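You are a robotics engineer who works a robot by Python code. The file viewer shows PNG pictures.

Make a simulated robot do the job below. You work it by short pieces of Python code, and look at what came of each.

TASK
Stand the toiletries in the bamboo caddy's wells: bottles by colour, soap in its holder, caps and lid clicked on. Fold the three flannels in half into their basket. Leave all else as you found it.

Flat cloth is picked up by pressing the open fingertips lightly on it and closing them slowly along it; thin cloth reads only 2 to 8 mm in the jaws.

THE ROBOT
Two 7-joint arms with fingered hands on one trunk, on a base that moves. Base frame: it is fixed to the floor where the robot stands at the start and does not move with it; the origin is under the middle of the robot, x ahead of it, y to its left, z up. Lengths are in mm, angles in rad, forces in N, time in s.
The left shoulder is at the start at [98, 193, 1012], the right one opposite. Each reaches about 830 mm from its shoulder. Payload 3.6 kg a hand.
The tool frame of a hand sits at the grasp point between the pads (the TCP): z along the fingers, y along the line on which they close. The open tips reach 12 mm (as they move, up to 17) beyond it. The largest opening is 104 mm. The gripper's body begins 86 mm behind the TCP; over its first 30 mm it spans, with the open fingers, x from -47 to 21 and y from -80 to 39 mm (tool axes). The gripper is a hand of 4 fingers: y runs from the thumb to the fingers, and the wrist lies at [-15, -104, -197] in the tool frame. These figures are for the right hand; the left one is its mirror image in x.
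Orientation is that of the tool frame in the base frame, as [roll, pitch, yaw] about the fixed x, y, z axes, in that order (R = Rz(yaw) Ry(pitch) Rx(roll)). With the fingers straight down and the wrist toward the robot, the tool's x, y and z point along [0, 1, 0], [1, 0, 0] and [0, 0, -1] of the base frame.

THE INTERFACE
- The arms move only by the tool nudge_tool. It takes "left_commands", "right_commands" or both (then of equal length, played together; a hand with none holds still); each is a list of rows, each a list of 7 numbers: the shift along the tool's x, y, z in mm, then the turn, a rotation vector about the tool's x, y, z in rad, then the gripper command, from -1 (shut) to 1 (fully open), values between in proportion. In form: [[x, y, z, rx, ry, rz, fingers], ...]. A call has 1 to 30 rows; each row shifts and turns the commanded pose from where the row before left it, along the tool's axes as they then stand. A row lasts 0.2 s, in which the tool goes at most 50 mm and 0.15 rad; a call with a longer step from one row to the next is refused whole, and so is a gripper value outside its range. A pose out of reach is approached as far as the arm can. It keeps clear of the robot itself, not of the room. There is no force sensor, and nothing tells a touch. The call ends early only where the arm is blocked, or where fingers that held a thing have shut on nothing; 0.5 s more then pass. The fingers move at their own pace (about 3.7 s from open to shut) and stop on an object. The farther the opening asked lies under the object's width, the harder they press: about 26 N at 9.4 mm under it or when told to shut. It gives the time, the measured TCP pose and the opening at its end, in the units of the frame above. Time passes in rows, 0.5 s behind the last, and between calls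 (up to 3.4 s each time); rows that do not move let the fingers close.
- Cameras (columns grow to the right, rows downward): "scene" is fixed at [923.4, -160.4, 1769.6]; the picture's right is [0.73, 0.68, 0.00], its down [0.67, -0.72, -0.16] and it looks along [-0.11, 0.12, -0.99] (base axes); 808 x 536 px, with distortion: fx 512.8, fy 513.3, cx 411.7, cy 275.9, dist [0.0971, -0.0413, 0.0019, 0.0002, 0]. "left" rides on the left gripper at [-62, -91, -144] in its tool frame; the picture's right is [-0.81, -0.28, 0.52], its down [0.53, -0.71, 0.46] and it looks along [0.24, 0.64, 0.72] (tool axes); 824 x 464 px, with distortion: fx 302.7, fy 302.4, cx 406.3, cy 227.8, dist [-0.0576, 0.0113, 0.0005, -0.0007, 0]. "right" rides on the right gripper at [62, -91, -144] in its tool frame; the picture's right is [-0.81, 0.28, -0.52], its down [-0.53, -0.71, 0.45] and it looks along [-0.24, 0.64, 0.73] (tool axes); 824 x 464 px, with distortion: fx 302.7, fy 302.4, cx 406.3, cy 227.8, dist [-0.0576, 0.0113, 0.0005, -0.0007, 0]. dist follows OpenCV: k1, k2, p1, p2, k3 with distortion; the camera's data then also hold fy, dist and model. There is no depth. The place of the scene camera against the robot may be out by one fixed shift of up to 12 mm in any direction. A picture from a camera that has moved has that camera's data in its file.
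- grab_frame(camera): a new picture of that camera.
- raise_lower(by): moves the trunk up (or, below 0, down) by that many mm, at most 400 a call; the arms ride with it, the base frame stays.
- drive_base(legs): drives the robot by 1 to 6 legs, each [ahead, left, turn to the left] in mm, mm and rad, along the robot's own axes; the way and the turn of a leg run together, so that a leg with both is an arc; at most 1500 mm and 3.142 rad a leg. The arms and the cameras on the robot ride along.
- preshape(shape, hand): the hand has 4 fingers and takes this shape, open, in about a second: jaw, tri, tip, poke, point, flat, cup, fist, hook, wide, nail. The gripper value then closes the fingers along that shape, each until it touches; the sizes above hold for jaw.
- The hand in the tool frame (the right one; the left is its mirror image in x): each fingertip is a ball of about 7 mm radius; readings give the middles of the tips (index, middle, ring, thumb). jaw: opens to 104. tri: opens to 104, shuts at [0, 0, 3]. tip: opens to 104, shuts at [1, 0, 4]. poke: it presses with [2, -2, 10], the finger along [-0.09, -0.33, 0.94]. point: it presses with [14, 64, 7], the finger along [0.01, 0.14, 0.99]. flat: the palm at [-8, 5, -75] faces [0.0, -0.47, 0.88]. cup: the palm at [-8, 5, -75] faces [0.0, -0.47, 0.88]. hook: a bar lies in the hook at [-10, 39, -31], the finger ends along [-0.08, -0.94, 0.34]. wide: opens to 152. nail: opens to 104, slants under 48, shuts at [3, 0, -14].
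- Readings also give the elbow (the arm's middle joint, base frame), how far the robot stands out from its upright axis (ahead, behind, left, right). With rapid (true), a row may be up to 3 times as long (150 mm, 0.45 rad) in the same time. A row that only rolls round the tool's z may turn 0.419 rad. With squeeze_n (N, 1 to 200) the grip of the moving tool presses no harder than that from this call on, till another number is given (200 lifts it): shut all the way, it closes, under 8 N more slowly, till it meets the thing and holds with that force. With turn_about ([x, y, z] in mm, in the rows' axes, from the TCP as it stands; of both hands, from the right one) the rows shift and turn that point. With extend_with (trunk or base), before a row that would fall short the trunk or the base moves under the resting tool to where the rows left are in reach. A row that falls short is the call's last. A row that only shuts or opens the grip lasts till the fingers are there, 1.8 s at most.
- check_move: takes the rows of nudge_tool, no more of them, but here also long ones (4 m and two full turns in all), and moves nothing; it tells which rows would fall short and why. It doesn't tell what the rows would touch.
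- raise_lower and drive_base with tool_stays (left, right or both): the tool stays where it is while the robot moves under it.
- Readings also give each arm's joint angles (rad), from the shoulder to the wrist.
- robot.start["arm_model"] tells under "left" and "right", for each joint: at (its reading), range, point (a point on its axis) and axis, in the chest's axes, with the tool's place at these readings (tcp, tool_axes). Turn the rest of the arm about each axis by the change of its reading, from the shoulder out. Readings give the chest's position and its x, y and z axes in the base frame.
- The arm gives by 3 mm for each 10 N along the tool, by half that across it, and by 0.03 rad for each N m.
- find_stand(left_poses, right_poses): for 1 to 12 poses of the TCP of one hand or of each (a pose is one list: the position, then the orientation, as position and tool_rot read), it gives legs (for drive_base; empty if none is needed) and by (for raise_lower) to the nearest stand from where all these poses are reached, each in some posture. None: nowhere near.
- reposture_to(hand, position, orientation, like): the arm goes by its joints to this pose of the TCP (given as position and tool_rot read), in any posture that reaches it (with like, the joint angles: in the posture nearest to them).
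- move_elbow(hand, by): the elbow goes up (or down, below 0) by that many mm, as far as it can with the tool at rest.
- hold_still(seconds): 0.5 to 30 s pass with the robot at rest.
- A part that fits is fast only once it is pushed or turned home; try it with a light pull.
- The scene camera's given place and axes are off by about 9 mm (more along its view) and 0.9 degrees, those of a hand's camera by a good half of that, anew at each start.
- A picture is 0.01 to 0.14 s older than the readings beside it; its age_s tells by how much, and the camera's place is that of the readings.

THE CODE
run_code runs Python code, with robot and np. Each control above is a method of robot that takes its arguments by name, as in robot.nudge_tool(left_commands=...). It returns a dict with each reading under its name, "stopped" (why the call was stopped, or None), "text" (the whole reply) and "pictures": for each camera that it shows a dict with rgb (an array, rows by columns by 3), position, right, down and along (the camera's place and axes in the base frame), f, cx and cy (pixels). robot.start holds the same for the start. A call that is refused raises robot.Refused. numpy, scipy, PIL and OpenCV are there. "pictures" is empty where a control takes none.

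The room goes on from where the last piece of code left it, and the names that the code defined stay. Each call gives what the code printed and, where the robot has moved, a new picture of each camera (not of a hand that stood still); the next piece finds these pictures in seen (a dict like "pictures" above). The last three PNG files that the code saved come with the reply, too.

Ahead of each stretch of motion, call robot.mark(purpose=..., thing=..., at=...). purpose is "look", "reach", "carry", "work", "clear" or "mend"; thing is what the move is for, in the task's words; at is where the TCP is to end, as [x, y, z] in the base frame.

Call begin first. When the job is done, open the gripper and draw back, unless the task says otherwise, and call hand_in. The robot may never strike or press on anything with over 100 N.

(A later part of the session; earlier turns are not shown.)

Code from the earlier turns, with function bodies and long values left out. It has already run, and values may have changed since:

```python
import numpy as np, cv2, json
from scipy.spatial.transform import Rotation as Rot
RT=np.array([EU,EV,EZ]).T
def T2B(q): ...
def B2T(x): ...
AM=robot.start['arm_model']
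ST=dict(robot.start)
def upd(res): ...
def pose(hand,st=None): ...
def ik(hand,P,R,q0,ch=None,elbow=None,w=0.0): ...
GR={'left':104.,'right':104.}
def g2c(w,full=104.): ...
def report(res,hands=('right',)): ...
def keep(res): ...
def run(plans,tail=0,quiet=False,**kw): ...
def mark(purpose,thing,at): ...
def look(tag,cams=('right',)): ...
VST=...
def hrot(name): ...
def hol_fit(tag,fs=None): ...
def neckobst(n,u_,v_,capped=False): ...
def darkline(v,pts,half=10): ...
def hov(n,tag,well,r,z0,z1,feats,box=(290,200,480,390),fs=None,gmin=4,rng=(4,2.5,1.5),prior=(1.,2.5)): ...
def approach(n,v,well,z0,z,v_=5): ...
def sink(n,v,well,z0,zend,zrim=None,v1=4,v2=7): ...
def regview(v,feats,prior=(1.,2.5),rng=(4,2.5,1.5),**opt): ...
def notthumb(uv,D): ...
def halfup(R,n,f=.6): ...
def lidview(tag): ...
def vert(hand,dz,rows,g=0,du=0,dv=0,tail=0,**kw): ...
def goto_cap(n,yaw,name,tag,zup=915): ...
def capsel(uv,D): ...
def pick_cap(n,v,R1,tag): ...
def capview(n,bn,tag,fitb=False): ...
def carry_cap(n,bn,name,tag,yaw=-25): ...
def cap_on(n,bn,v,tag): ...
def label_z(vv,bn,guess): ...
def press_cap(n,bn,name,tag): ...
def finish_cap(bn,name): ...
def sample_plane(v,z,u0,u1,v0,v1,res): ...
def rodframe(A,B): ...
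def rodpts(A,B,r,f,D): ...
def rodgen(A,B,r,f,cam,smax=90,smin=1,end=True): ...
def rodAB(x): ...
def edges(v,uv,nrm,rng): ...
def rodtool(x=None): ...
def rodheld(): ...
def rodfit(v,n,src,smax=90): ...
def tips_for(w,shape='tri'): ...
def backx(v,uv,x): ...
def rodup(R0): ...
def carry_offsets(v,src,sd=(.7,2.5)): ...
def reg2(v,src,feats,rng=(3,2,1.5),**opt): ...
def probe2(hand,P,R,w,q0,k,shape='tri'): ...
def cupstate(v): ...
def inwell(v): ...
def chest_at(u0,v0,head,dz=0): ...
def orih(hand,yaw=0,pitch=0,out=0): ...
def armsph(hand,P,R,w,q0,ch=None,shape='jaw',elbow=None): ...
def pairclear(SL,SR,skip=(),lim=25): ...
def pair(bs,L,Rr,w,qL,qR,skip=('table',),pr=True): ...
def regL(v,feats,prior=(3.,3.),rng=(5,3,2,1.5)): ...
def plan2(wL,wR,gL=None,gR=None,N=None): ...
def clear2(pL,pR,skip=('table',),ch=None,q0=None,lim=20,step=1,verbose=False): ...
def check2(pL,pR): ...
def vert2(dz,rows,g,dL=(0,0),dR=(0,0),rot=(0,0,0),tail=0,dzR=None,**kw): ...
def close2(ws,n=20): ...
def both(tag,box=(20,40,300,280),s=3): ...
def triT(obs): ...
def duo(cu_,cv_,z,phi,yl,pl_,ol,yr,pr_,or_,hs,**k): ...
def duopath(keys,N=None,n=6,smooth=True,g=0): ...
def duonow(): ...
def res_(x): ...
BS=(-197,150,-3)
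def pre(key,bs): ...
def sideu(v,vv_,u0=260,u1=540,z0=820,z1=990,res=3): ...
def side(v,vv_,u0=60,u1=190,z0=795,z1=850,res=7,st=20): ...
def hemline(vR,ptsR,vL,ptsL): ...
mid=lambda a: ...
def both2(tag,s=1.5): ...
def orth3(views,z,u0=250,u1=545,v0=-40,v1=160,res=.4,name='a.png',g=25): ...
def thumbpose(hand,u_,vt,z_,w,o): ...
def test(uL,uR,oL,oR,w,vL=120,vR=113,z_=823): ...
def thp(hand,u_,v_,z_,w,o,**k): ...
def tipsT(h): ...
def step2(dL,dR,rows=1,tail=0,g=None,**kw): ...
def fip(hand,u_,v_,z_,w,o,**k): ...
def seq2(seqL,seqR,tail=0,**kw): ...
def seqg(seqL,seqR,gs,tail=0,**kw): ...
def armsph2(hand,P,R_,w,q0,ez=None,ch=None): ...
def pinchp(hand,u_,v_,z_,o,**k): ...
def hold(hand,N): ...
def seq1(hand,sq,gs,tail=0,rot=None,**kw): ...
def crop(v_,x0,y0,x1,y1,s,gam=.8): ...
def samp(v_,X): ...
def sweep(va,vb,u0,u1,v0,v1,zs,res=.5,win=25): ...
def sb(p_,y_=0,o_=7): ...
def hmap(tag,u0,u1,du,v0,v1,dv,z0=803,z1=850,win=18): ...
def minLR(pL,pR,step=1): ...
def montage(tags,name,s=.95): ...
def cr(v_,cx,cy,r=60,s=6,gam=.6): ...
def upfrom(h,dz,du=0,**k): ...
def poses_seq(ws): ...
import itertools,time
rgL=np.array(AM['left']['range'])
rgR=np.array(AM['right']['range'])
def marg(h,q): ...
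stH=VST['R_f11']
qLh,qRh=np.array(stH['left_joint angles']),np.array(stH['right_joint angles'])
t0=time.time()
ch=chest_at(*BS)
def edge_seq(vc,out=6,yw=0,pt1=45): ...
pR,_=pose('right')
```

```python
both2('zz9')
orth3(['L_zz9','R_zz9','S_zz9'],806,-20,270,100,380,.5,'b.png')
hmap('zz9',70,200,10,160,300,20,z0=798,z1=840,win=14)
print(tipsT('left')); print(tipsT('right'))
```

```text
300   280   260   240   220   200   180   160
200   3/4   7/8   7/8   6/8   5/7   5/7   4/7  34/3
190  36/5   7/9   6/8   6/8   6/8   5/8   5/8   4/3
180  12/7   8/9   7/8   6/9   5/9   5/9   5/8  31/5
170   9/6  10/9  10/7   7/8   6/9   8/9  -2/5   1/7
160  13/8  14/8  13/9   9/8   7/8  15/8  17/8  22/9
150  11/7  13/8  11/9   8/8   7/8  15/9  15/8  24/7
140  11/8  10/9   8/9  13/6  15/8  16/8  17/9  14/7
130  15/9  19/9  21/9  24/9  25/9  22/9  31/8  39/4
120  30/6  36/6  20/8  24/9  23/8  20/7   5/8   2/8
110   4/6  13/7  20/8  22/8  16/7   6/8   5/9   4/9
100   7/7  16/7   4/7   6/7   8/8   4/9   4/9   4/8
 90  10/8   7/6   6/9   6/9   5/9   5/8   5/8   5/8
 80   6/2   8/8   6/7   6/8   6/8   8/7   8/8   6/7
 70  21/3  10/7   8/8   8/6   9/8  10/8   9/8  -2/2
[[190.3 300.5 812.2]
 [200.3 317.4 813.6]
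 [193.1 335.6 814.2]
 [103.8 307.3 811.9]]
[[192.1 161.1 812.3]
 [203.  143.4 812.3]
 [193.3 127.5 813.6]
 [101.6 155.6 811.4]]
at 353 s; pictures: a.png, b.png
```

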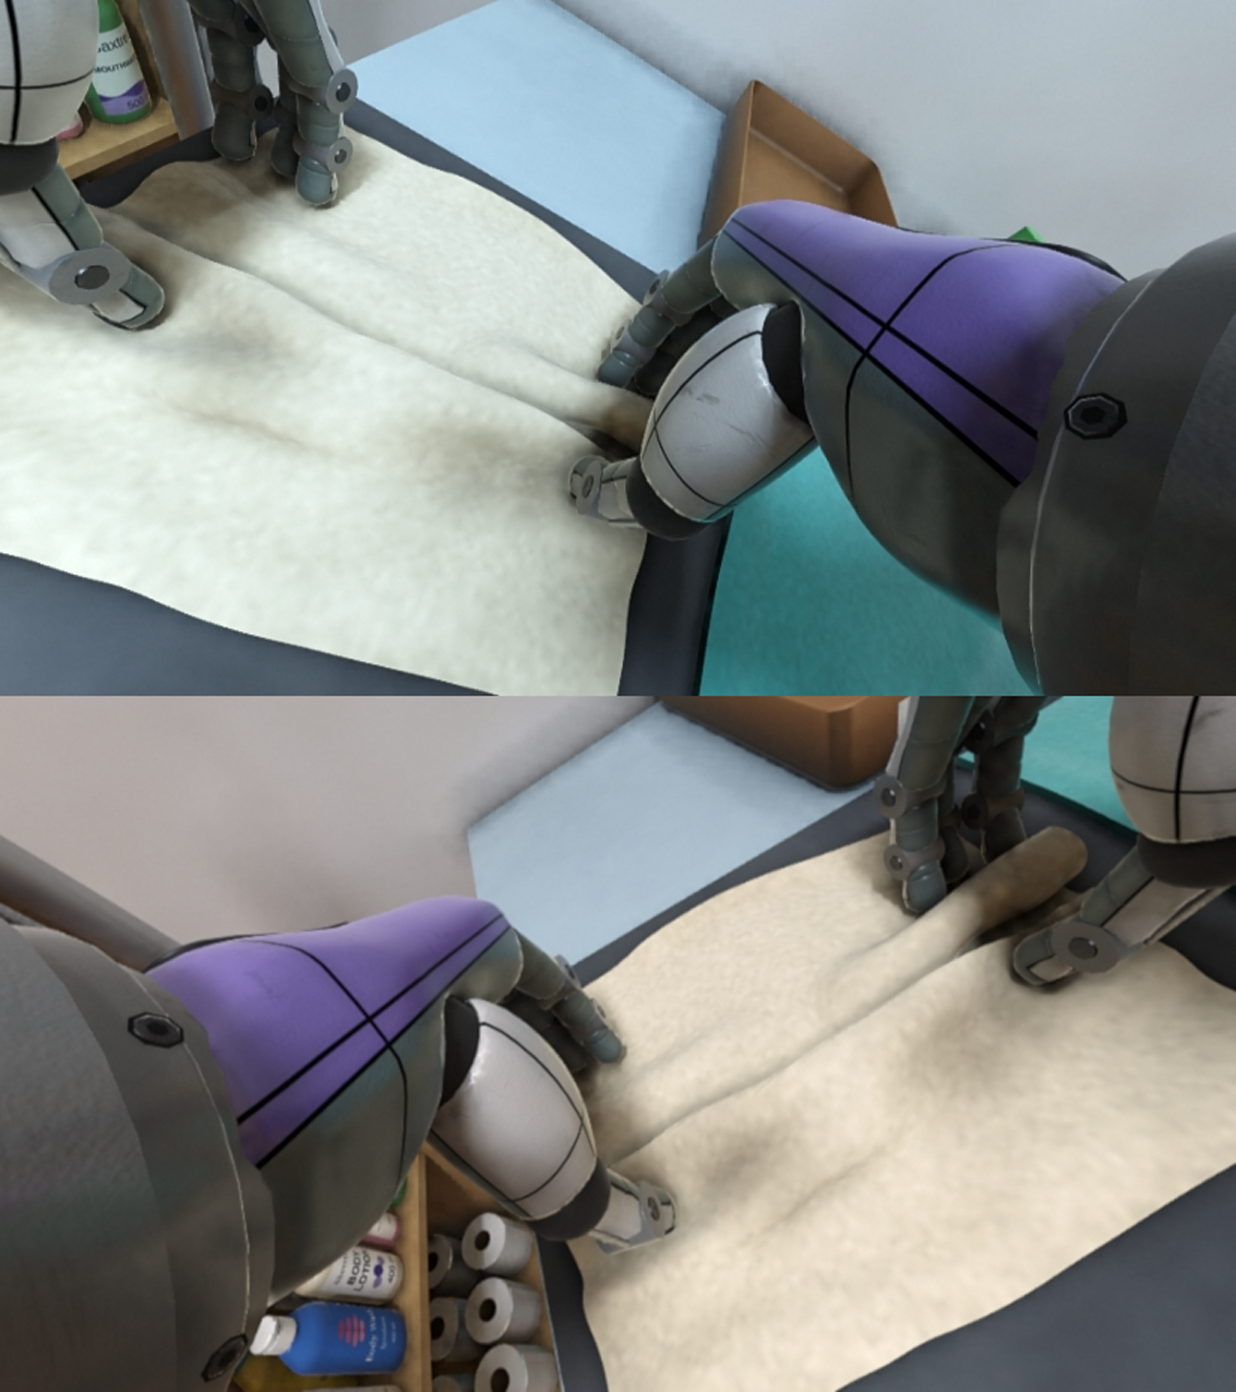

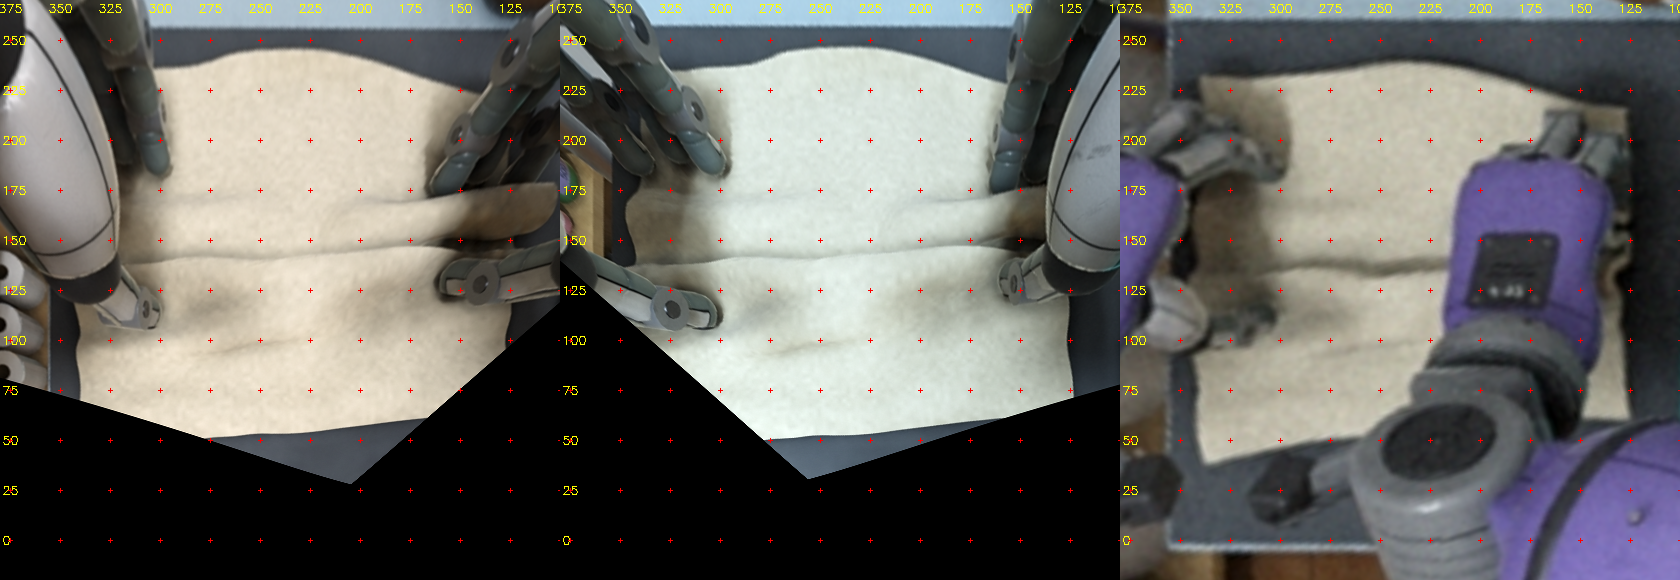

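```python
r_=robot.grab_frame(camera='left');print({k:v for k,v in r_.items() if k not in('pictures',)})
print(ST['text'][:1500])
```

```text
{'stopped': None, 'text': 'taken', 'taken': ''}
time: 352.2
left_position: [711.4, 310.1, 816.5]
left_tool_rot: [3.128, 0.103, 2.0]
left_grip_width: 83.3
left_shape: jaw
left_fingertips: [[-5.8, 42.1, 5.5], [10.9, 52.1, 2.5], [28.9, 44.9, -0.1], [0.7, -44.4, 3.9]]
left_joint angles: [2.398, 0.824, -1.792, 2.049, 1.002, -1.164, 1.422]
left_elbow: [377.0, 478.0, 1046.0]
right_position: [774.9, 172.1, 816.5]
right_tool_rot: [3.128, -0.11, 2.0]
right_grip_width: 87.6
right_shape: jaw
right_fingertips: [[5.7, 44.0, 5.5], [-11.8, 55.0, 3.7], [-27.5, 45.4, 0.5], [-0.1, -46.5, 4.5]]
right_joint angles: [2.506, 0.588, -1.916, 1.983, -2.112, 1.133, -1.529]
right_elbow: [717.0, -185.0, 1079.0]
left joints allow a turn about the tool's z of: [3.665, -2.094]
right joints allow a turn about the tool's z of: [5.411, -0.873]
trunk travel left (down, up): [-240.0, 296.0]
robot x, y, heading: [246.0, -24.7, 0.424]
stands out: [640.0, 290.0, 470.0, 410.0]
chest position: [317.9, 9.9, 1024.0]
chest axes: [[0.7247, 0.3285, -0.6057], [-0.4129, 0.9108, 0.0], [0.5517, 0.25, 0.7957]]
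at 353 s; pictures: none, as the robot has not moved
```

```python
res=upd(robot.hold_still(seconds=1.0));report(res,('left','right'))
print(tipsT('left'));print(tipsT('right'))
look('zy1',('left','right','scene'))
orth3(['L_zy1','R_zy1','S_zy1'],806,-20,270,100,380,.5,'b.png')
```

```text
t 354.1 stopped: None
left T [149.1 307.  816.7] w 62.4 elbowT [ -86.  600. 1046.] q [2.4, 0.824, -1.791, 2.047, 1.0, -1.162, 1.422]
   tips [[-6.5, 35.8, 4.0], [10.8, 41.8, 5.2], [28.1, 32.3, -0.7], [-0.7, -38.1, 2.5]]
right T [149.6 154.7 816.7] w 40.3 elbowT [ -54. -145. 1079.] q [2.506, 0.588, -1.916, 1.981, -2.117, 1.131, -1.529]
   tips [[6.1, 24.6, 3.8], [-11.3, 31.6, 4.1], [-27.7, 23.3, 0.3], [0.2, -23.8, 2.4]]
[[184.9 300.1 813.9]
 [191.  317.2 811.1]
 [181.5 335.  815. ]
 [111.  306.1 813.7]]
[[174.3 161.1 814.1]
 [181.3 143.8 812. ]
 [172.9 127.1 813.8]
 [125.9 155.2 813.9]]
at 354 s; pictures: scene, b.png
```

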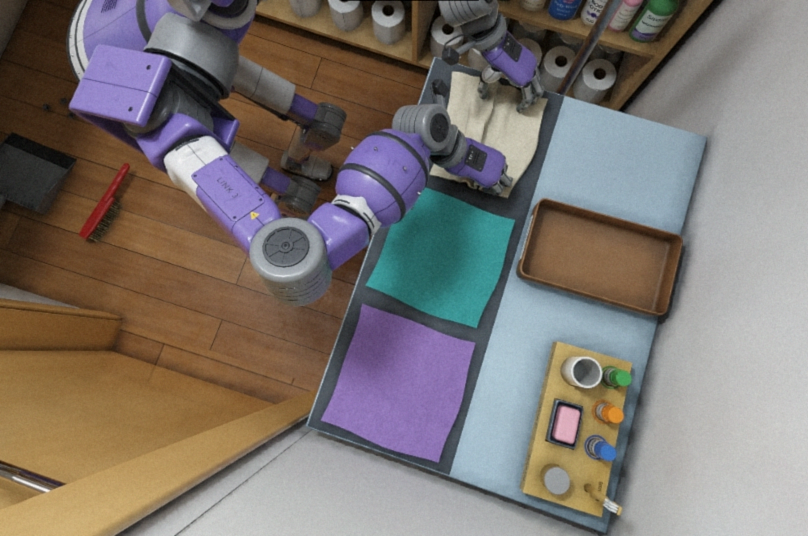

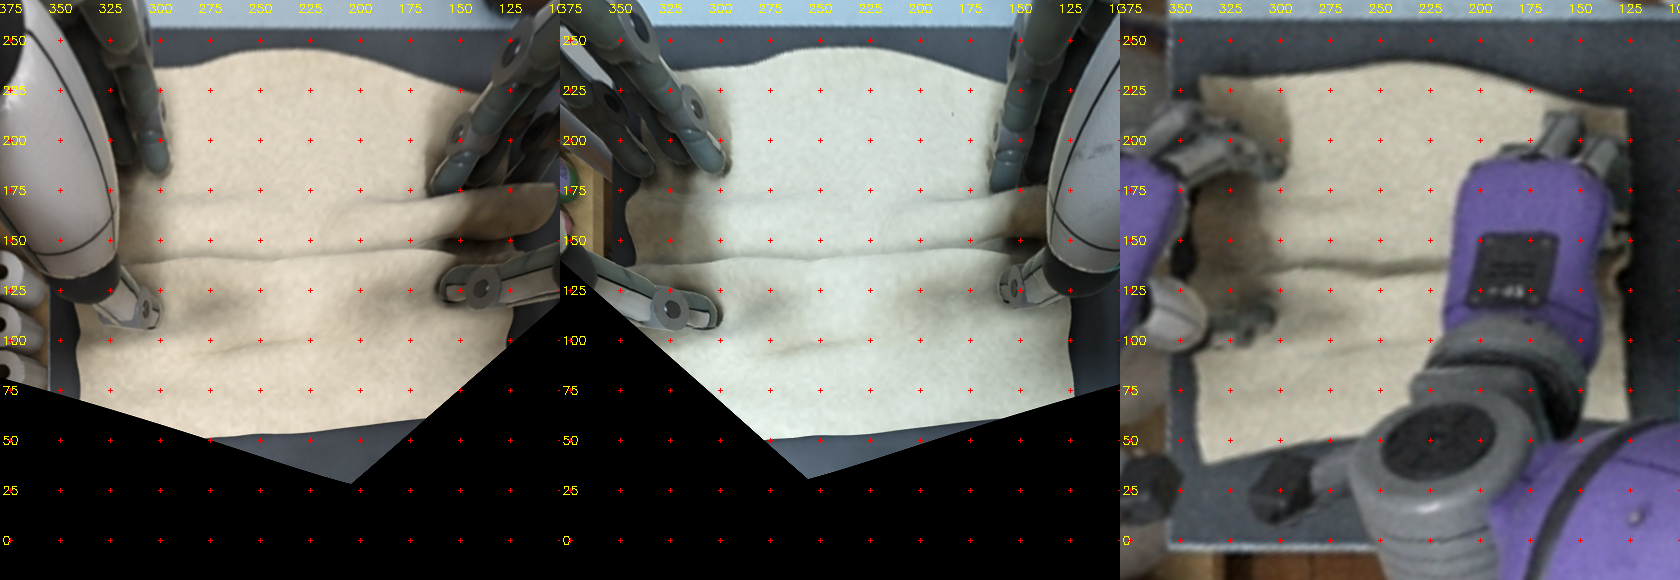

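```python
GR['left']=62;GR['right']=42
oD=(0,-14,6)
wL=[upfrom('left',20,0,g=56,b=8),fip('left',130,317,842,50,oD,g=50),fip('left',55,317,832,50,oD,g=50,b=10),fip('left',54,317,818,50,oD,g=50,v=12)]
wR=[upfrom('right',20,0,g=48,b=8),fip('right',130,143.5,842,50,oD,g=50),fip('right',76,143.5,832,50,oD,g=50,b=10),fip('right',75,143.5,818,50,oD,g=50,v=12)]
pL,pR=plan2(wL,wR);print(len(pL[0]));print(minLR(pL,pR));qq=clear2(pL,pR)
for pl,h in((pL,'left'),(pR,'right')):
    print([B2T(p_+R_@[0,g_/2+7.3,4])[[0,2]].round().tolist() for p_,R_,g_ in zip(*pl)])
    print([B2T(p_+R_@[0,-g_/2-7.3,3])[[0,2]].round().tolist() for p_,R_,g_ in zip(*pl)])
a=poses_seq([fip('left',14,317,812,50,oD,g=50)]*2);b_=poses_seq([fip('right',14,143.5,812,50,oD,g=50)]*2);clear2(a,b_,q0=qq)
```

```text
9
11.0
rows 8 clear {'LR': (11.0, 0)} ikerr [0. 0.] 
  qL [ 2.49  0.93 -1.74  2.32  1.33 -1.33  1.47] [-111.  622. 1062.] qR [ 2.58  0.65 -1.85  2.18 -1.78  1.24 -1.56] [ -70. -163. 1097.]
[[187.0, 813.0], [186.0, 823.0], [176.0, 835.0], [154.0, 839.0], [127.0, 840.0], [90.0, 838.0], [65.0, 834.0], [55.0, 828.0], [54.0, 819.0]]
[[111.0, 813.0], [112.0, 823.0], [106.0, 837.0], [87.0, 848.0], [64.0, 857.0], [27.0, 854.0], [2.0, 851.0], [-8.0, 844.0], [-8.0, 836.0]]
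[[178.0, 813.0], [179.0, 822.0], [175.0, 834.0], [157.0, 838.0], [134.0, 840.0], [105.0, 838.0], [83.0, 835.0], [76.0, 827.0], [75.0, 819.0]]
[[121.0, 813.0], [120.0, 822.0], [112.0, 836.0], [94.0, 846.0], [72.0, 855.0], [42.0, 855.0], [21.0, 851.0], [13.0, 844.0], [13.0, 836.0]]
rows 1 clear {'LR': (16.6, 0)} ikerr [0. 0.] 
  qL [ 2.49  0.96 -1.74  2.47  1.3  -1.36  1.58] [-119.  629. 1061.] qR [ 2.6   0.67 -1.84  2.4  -1.82  1.3  -1.35] [ -74. -167. 1100.]
at 354 s; pictures: none, as the robot has not moved
```

```python
oD=(0,-16,6)
wL=[upfrom('left',20,0,g=56,b=8),fip('left',130,317,842,50,oD,g=50),fip('left',56,317,832,50,oD,g=50,b=10),fip('left',55,317,819,50,oD,g=50,v=12)]
wR=[upfrom('right',20,0,g=48,b=8),fip('right',130,143.5,842,50,oD,g=50),fip('right',77,143.5,832,50,oD,g=50,b=10),fip('right',76,143.5,819,50,oD,g=50,v=12)]
pL,pR=plan2(wL,wR)
mark('mend','cream flannel',pR[0][-1].tolist())
run({'left':pL,'right':pR},tail=1)
tl,tr=tipsT('left'),tipsT('right');print(tl,tr)
look('zy2',('left','right','scene'))
orth3(['L_zy2','R_zy2','S_zy2'],806,-20,270,100,380,.5,'b.png')
```

```text
left rows 9 err [-0.45 -0.22 -0.93] [-0.07  0.19  0.38]
right rows 9 err [-1.34 -0.25 -1.03] [-0.16  0.3   0.09]
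t 356.1 stopped: None
left T [ 24.6 307.2 831.9] w 49.6 elbowT [-109.  619. 1067.] q [2.505, 0.913, -1.758, 2.288, 1.382, -1.325, 1.443]
   tips [[-6.3, 32.0, 4.0], [11.0, 31.7, 3.3], [28.4, 32.0, -0.3], [0.6, -33.6, 2.8]]
right T [ 44.7 152.9 831.8] w 48.8 elbowT [ -69. -161. 1100.] q [2.587, 0.646, -1.855, 2.142, -1.719, 1.234, -1.6]
   tips [[6.7, 32.3, 3.4], [-11.3, 31.6, 4.1], [-27.3, 32.8, -0.1], [1.0, -31.6, 2.0]]
   TEXT ["left joints allow a turn about the tool's z of: [4.014, -2.269]", "right joints allow a turn about the tool's z of: [5.061, -0.873]"]
[[ 54.3 299.8 819.9]
 [ 54.1 317.  818.8]
 [ 55.2 334.7 820.3]
 [ -8.5 308.2 838.5]] [[ 74.7 160.8 820.2]
 [ 73.9 143.  817.9]
 [ 76.2 126.7 820. ]
 [ 13.8 153.1 838.8]]
at 356 s; pictures: scene, right, left, b.png
```

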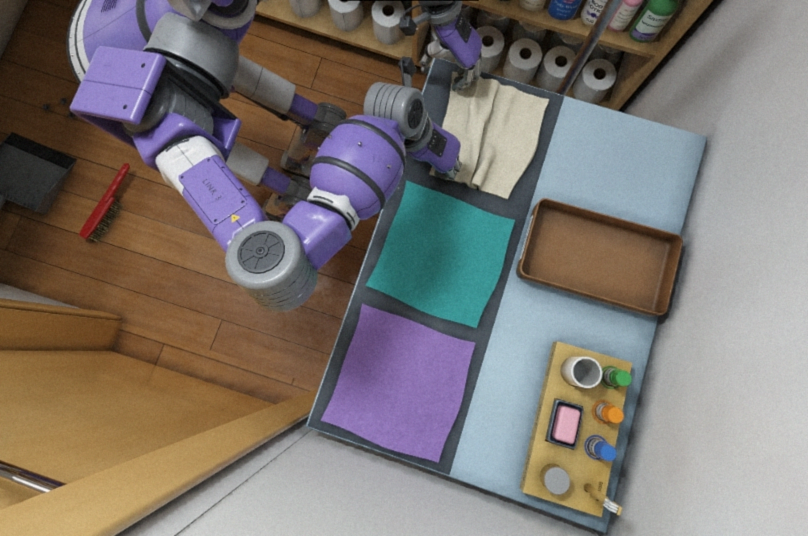

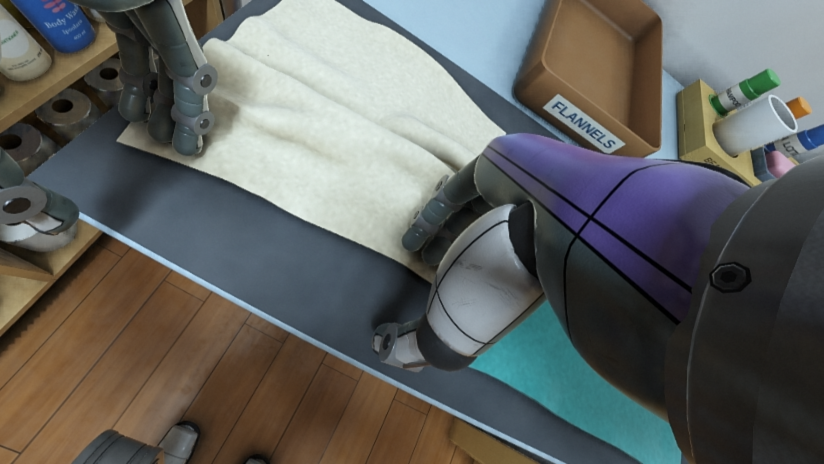

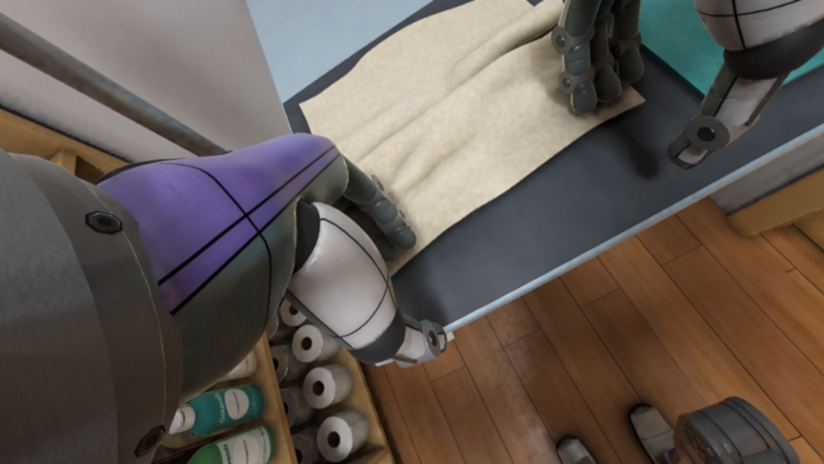

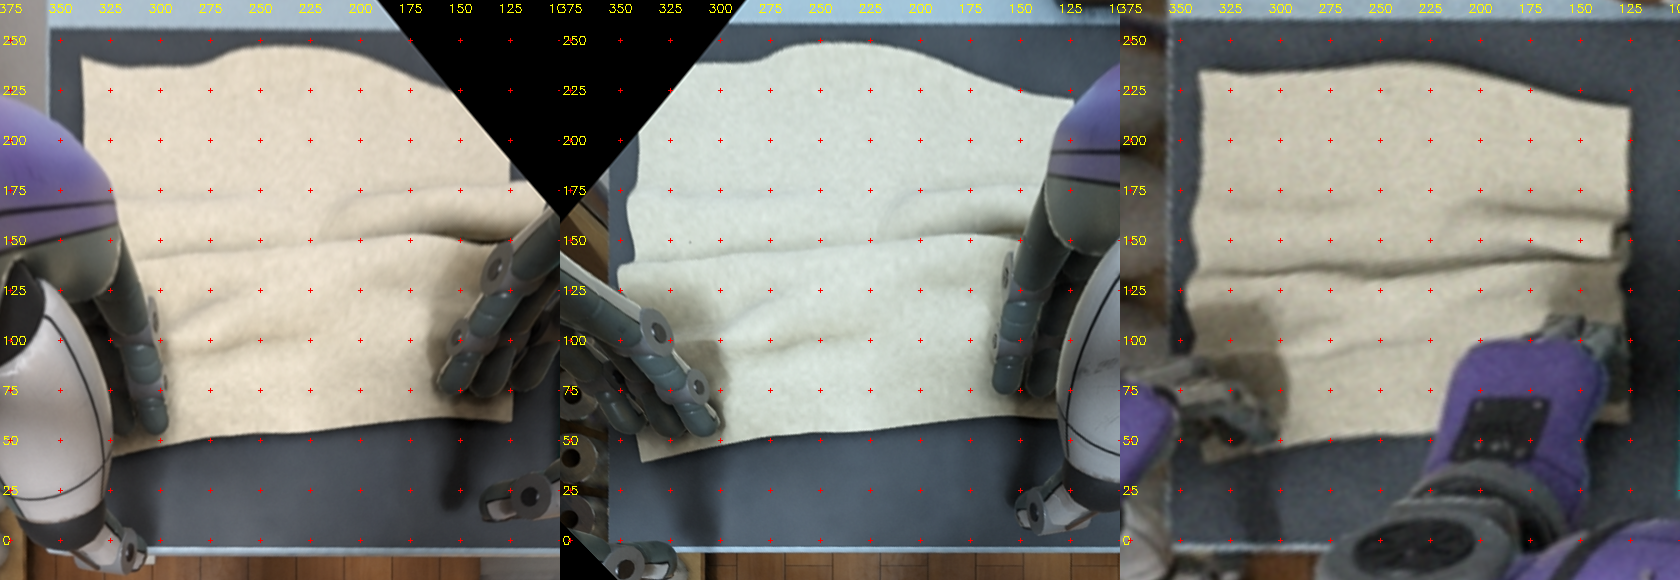

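```python
mark('mend','cream flannel',T2B([-18,153,825]).tolist())
f=np.array([.05,.09,.13,.13,.13,.13,.13,.12,.09])
seq2([(1,0,-5),(.5,0,-2.7)]+[(-43*x,0,0) for x in f],[(1,0,-4.5),(.5,0,-2.4)]+[(-64*x,0,0) for x in f],tail=0)
tl,tr=tipsT('left'),tipsT('right');print(tl,tr)
look('zy3',('left','right','scene'))
orth3(['L_zy3','R_zy3','S_zy3'],806,-20,270,100,380,.5,'b.png')
```

```text
left asked [-41.5   0.   -7.7] went [-39.8  -0.3  -6.7] thumb [-48.3, 308.0, 831.5] w 49.6 None
right asked [-62.5   0.   -6.9] went [-62.1  -0.3  -6.7] thumb [-50.1, 152.8, 831.1] w 48.8 None
[[ 15.7 299.9 813.2]
 [ 13.5 316.7 812.1]
 [ 15.5 334.6 814.1]
 [-48.3 308.  831.5]] [[ 12.6 160.5 813.6]
 [ 11.2 141.8 812.6]
 [ 14.2 126.7 813.5]
 [-50.1 152.8 831.1]]
at 359 s; pictures: scene, right, left, b.png
```

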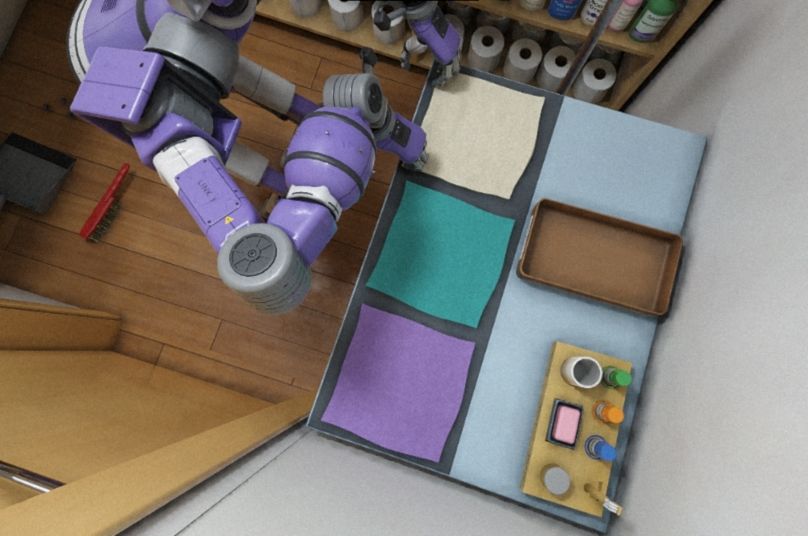

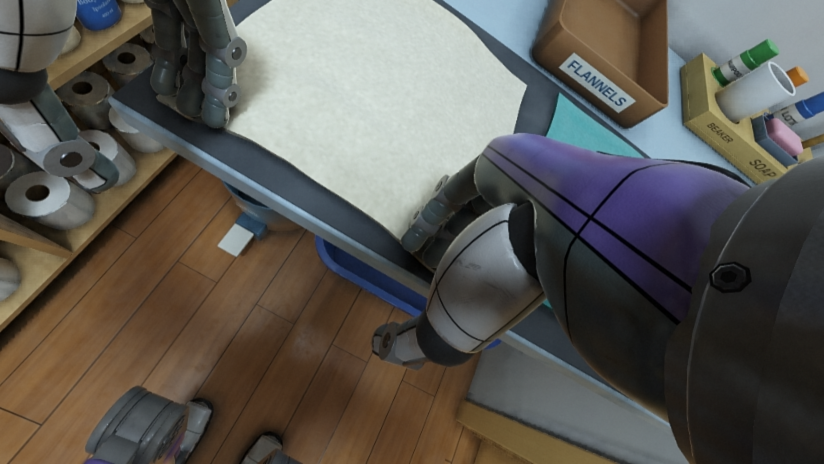

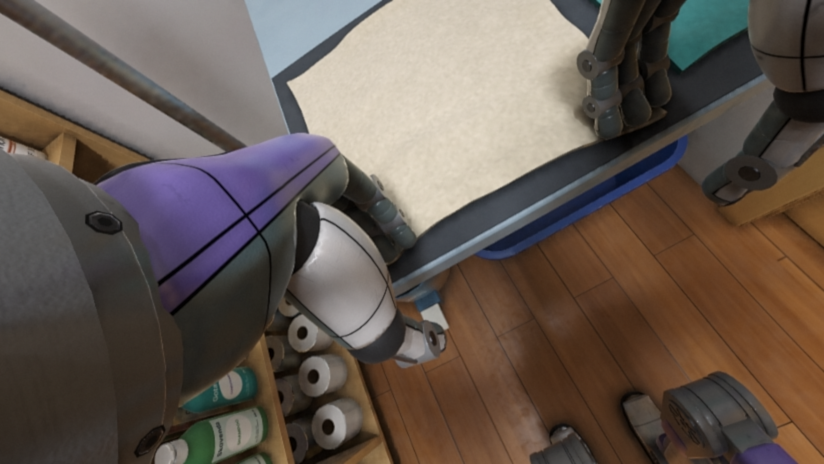

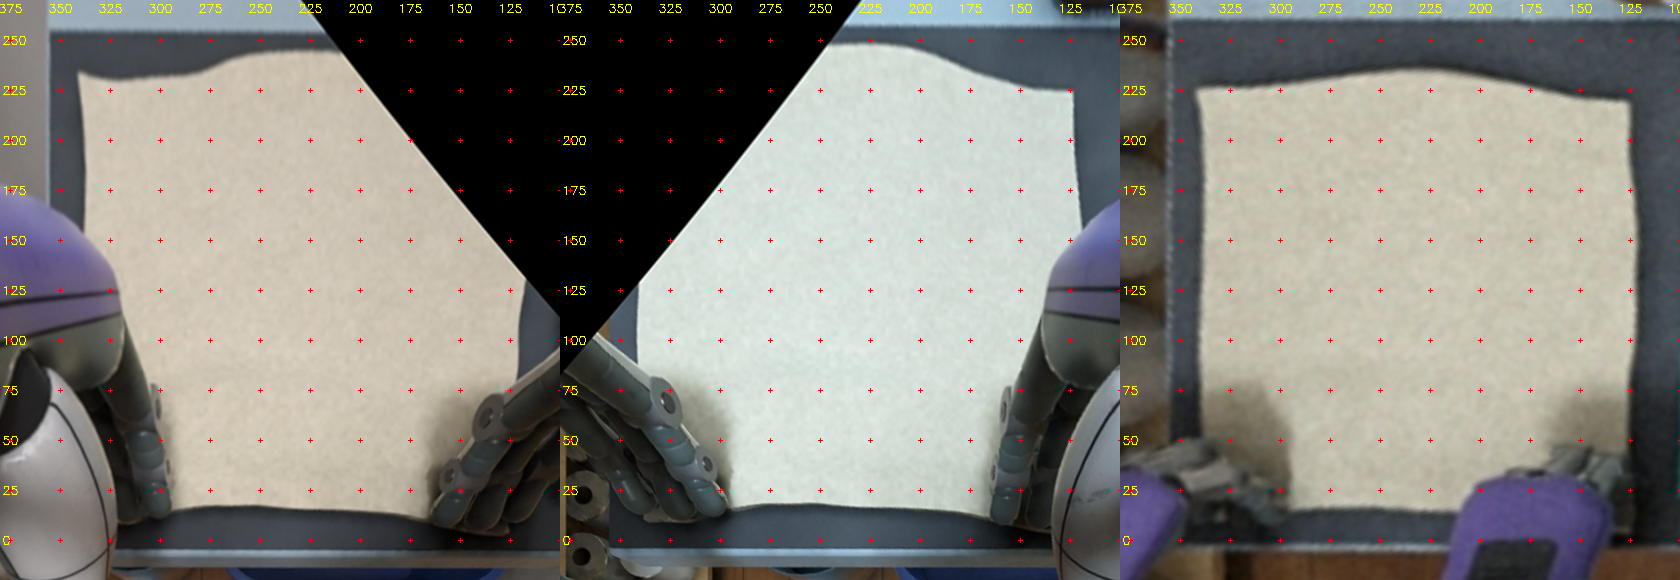

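```python
oQ=(0,-3.5,6)
wL=[upfrom('left',12,2,g=52,b=6),fip('left',90,317,830,60,(0,-8,6),g=60),fip('left',165,317,828,60,oQ,g=60,b=8),fip('left',166,317,818,60,oQ,g=60,v=12)]
wR=[upfrom('right',12,2,g=52,b=6),fip('right',88,143.5,830,60,(0,-8,6),g=60),fip('right',159,143.5,828,60,oQ,g=60,b=8),fip('right',160,143.5,818,60,oQ,g=60,v=12)]
pL,pR=plan2(wL,wR);m=minLR(pL,pR);print(m);assert m>5
mark('reach','cream flannel',pR[0][-1].tolist())
run({'left':pL,'right':pR},tail=1)
tl,tr=tipsT('left'),tipsT('right');print(tl,tr)
dzl,dzr=811-tl[1,2],811-tr[1,2]
mark('work','cream flannel',(pose('right')[0]+RT@np.array([-38,0,dzr])).tolist())
f=np.array([.08,.12,.16,.16,.16,.16,.16])
seq2([(0,0,dzl*.65),(0,0,dzl*.35)]+[(-38*x,0,0) for x in f],[(0,0,dzr*.65),(0,0,dzr*.35)]+[(-38*x,0,0) for x in f],tail=0)
tl,tr=tipsT('left'),tipsT('right');print(tl,tr)
both2('zy4')
orth3(['L_zy4','R_zy4','S_zy4'],806,-20,270,100,380,.5,'b.png')
hmap('zy4',50,130,5,160,300,20,z0=798,z1=850,win=12)
```

```text
12.8
left rows 8 err [-2.28 -0.4  -2.49] [-0.07  0.43 -0.16]
right rows 8 err [-0.11 -0.21 -1.29] [ 0.19  0.54 -0.06]
t 360.6 stopped: None
left T [126.7 306.3 822.9] w 58.8 elbowT [ -90.  602. 1057.] q [2.447, 0.833, -1.799, 2.07, 1.129, -1.189, 1.391]
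   tips [[-5.7, 36.1, 4.0], [11.0, 37.4, 3.6], [27.4, 37.9, 0.2], [0.2, -37.1, 3.4]]
right T [122.9 153.6 824.1] w 59.3 elbowT [ -60. -150. 1088.] q [2.541, 0.607, -1.901, 2.019, -1.984, 1.157, -1.571]
   tips [[6.1, 37.5, 4.1], [-11.5, 36.7, 4.0], [-26.6, 36.9, 0.0], [-0.2, -36.7, 3.3]]
   TEXT ["left joints allow a turn about the tool's z of: [3.665, -2.443]", "right joints allow a turn about the tool's z of: [5.411, -0.873]"]
[[162.5 299.9 817.1]
 [163.8 316.5 815.6]
 [164.6 333.2 817.2]
 [ 89.5 306.5 822. ]] [[160.  160.3 818.1]
 [159.2 142.8 816.3]
 [159.7 127.3 818.6]
 [ 86.1 153.5 823.4]]
left asked [-38.    0.   -4.6] went [-38.    0.3  -3.5] thumb [51.5, 306.8, 818.3] w 59.3 None
right asked [-38.    0.   -5.3] went [-37.4   0.1  -4.4] thumb [46.6, 153.6, 818.9] w 60.5 None
[[124.5 300.2 813.8]
 [125.9 316.8 812.4]
 [126.7 333.5 814. ]
 [ 51.5 306.8 818.3]] [[122.7 160.4 814.1]
 [121.9 142.8 812.3]
 [122.3 127.4 814.6]
 [ 46.6 153.6 818.9]]
      300   280   260   240   220   200   180   160
130  36/6  13/7  14/6  13/6  20/4   9/8   4/8  35/5
125  15/7  18/7  19/8  20/6  11/6  12/7   9/7  16/7
120  23/8   4/7  21/9  19/7  13/8   0/8   1/7  18/8
115   6/8  19/8  21/8  23/9  21/8   4/9  19/8  13/6
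110  17/9  17/9  19/9   7/9   6/9   5/8  11/9  16/8
105  15/9  17/9  16/9   6/8   6/9   5/9   5/9   3/9
100  25/8  18/9   7/8   6/9   6/9   5/9   5/9   4/9
 95   7/9   8/9   7/9   7/9   6/9   5/9   5/9   3/7
 90   7/9   8/9   7/9   7/9   6/8   5/9   5/9   3/9
 85   7/9   8/8   8/9   7/9   6/9   5/8   5/9   3/9
 80   8/8   9/8   9/9   9/8   7/9   6/8   5/9   4/8
 75   8/8  10/8  11/9  10/8   8/9   6/9   5/9   3/9
 70   9/9  11/8  11/9  11/9   9/9   6/9   5/8   4/9
 65  11/8  11/8  10/8  10/9   8/9   6/9   5/8   4/9
 60  11/7   9/9   9/8   8/9   7/9   6/9   5/9   4/9
 55  10/6   7/9   6/8   7/9   5/9   5/9   4/8   4/7
 50   9/7   7/9   6/9   6/9   5/9   5/9   4/8   5/6
at 363 s; pictures: scene, right, left, a.png, b.png
```

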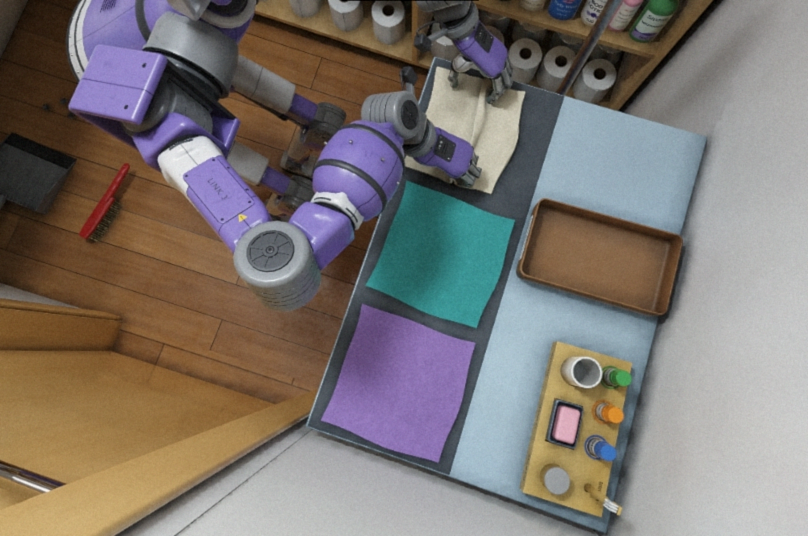

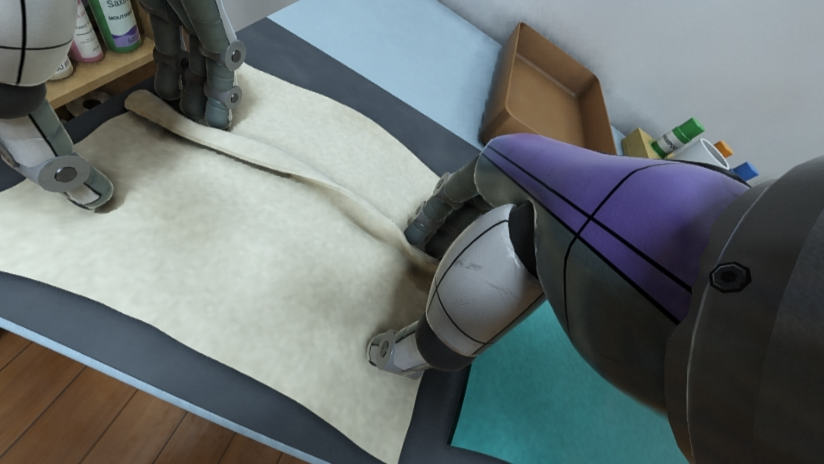

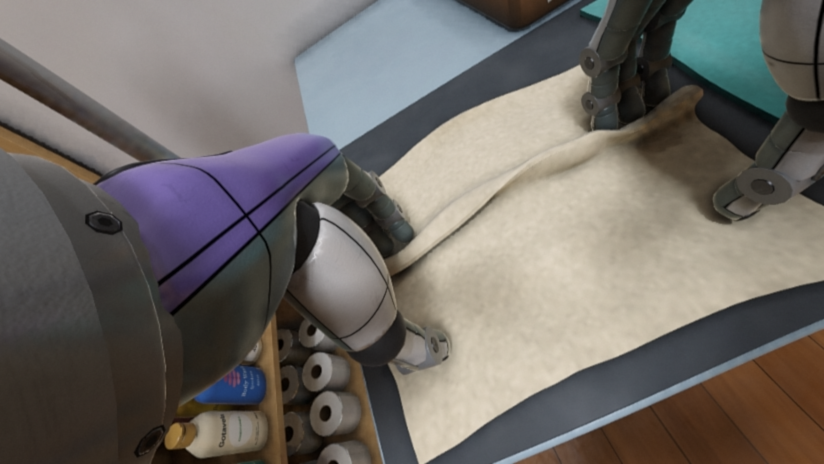

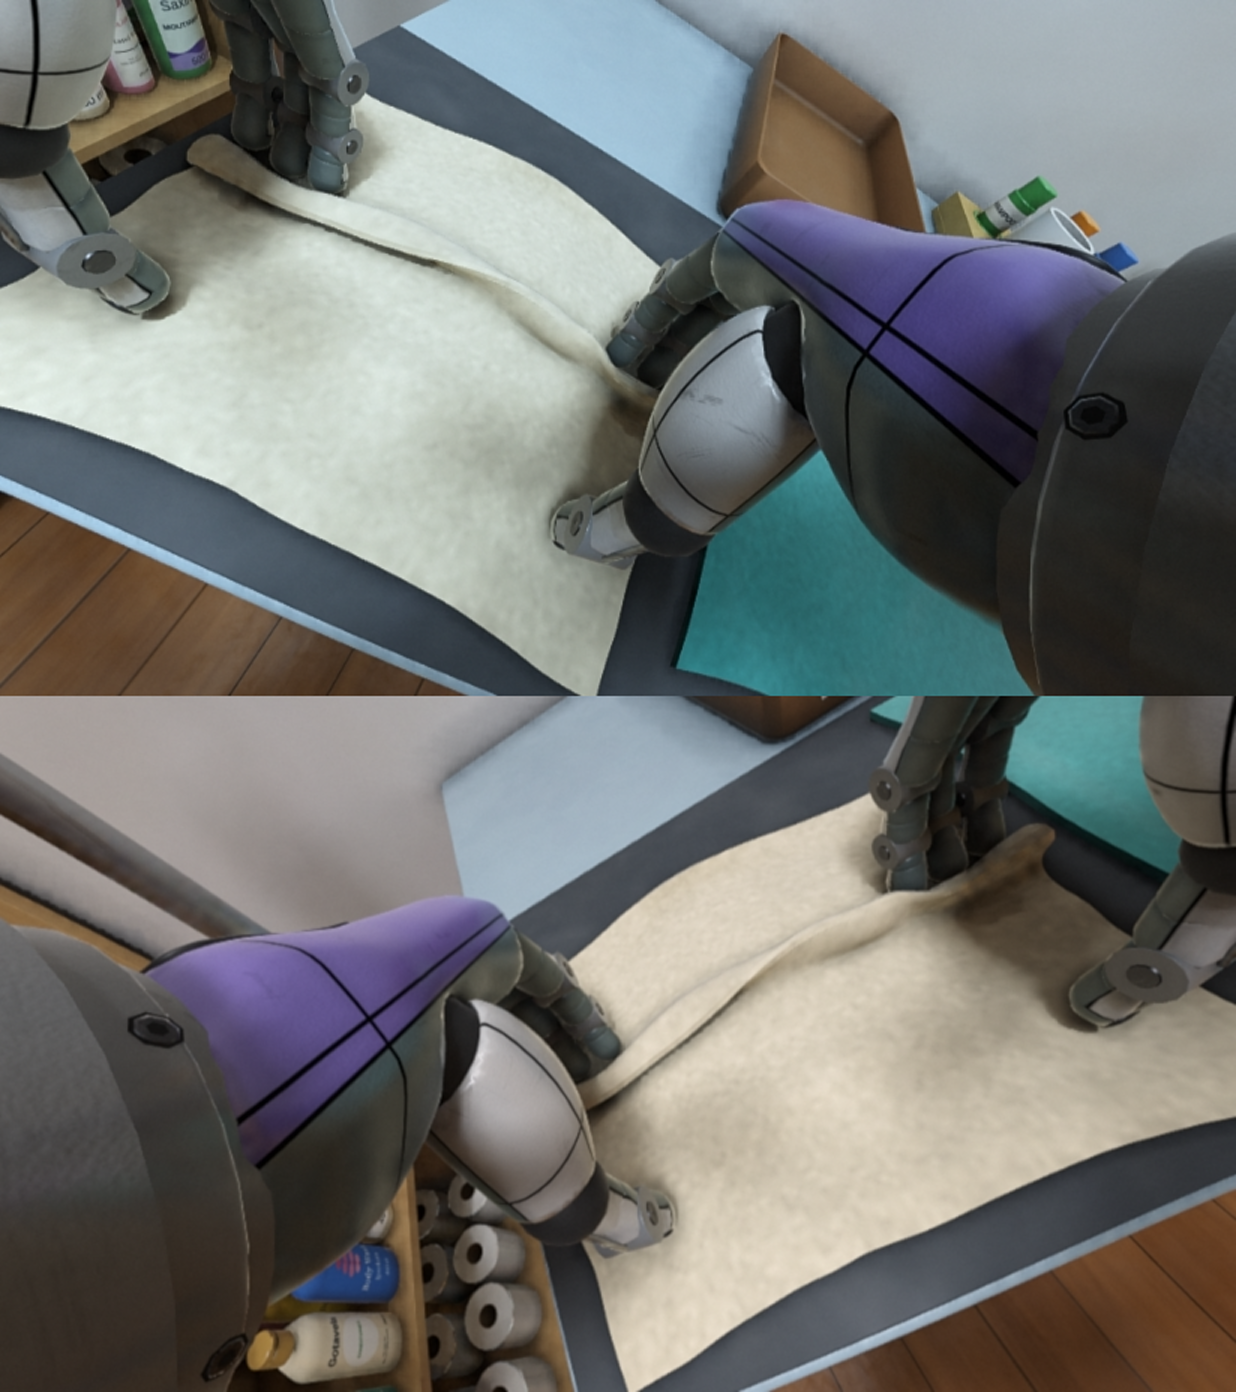

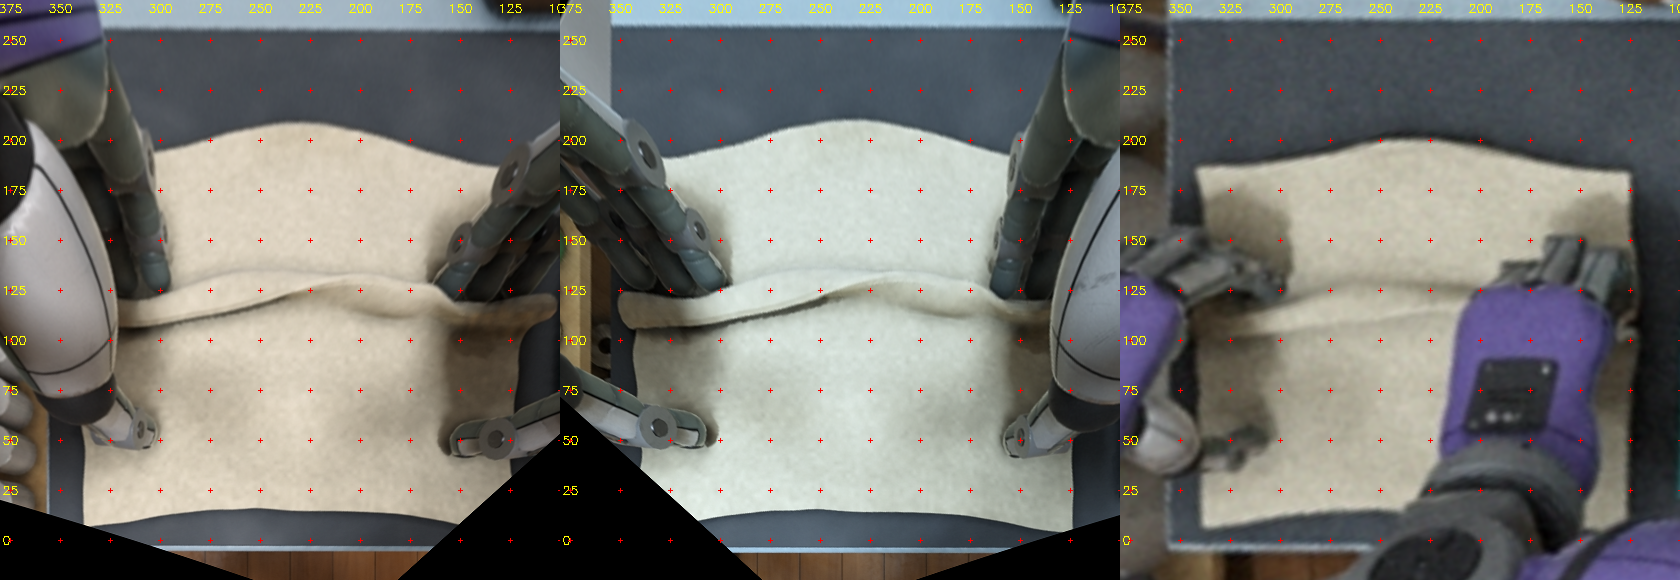

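```python
def gather(wl,wr,n=10,dp=4.2):
    cm={}
    for h,w1 in(('left',wl),('right',wr)):
        w0=GR[h];ws=np.linspace(w0,w1,n+1)[1:];dy=(w0-w1)/2/n
        rows=[[0,dy,0,0,0,0,g2c(w)] for w in ws]
        # pitch the thumb down about the fingertips in the last two rows
        a=np.radians(dp)/2;rr=(w1/2+7.3)
        rows+=[[0,0,a*rr,-a,0,0,g2c(w1)]]*2
        cm[h+'_commands']=rows;GR[h]=w1
    res=upd(robot.nudge_tool(**cm,squeeze_n=20));keep(res);print(res['stopped'],ST['left_grip_width'],ST['right_grip_width']);print(tipsT('left'));print(tipsT('right'))
# sign check of the pitch
R0=orih('right',0,-3.5,6);R1=orih('right',0,.7,6);print(Rot.from_matrix(R0.T@R1).as_rotvec())
mark('reach','cream flannel',T2B([108,153.6,816]).tolist())
gather(17,15)
both2('zy5')
```

```text
[-0.07  0.   -0.  ]
None 13.9 16.0
[[121.7 300.1 813.8]
 [122.4 316.3 812.5]
 [120.7 333.5 813.4]
 [102.9 304.6 815.3]]
[[117.1 159.8 816.1]
 [118.2 143.4 814.6]
 [118.3 126.5 814.5]
 [ 99.9 154.5 817.6]]
at 366 s; pictures: scene, right, left, a.png
```

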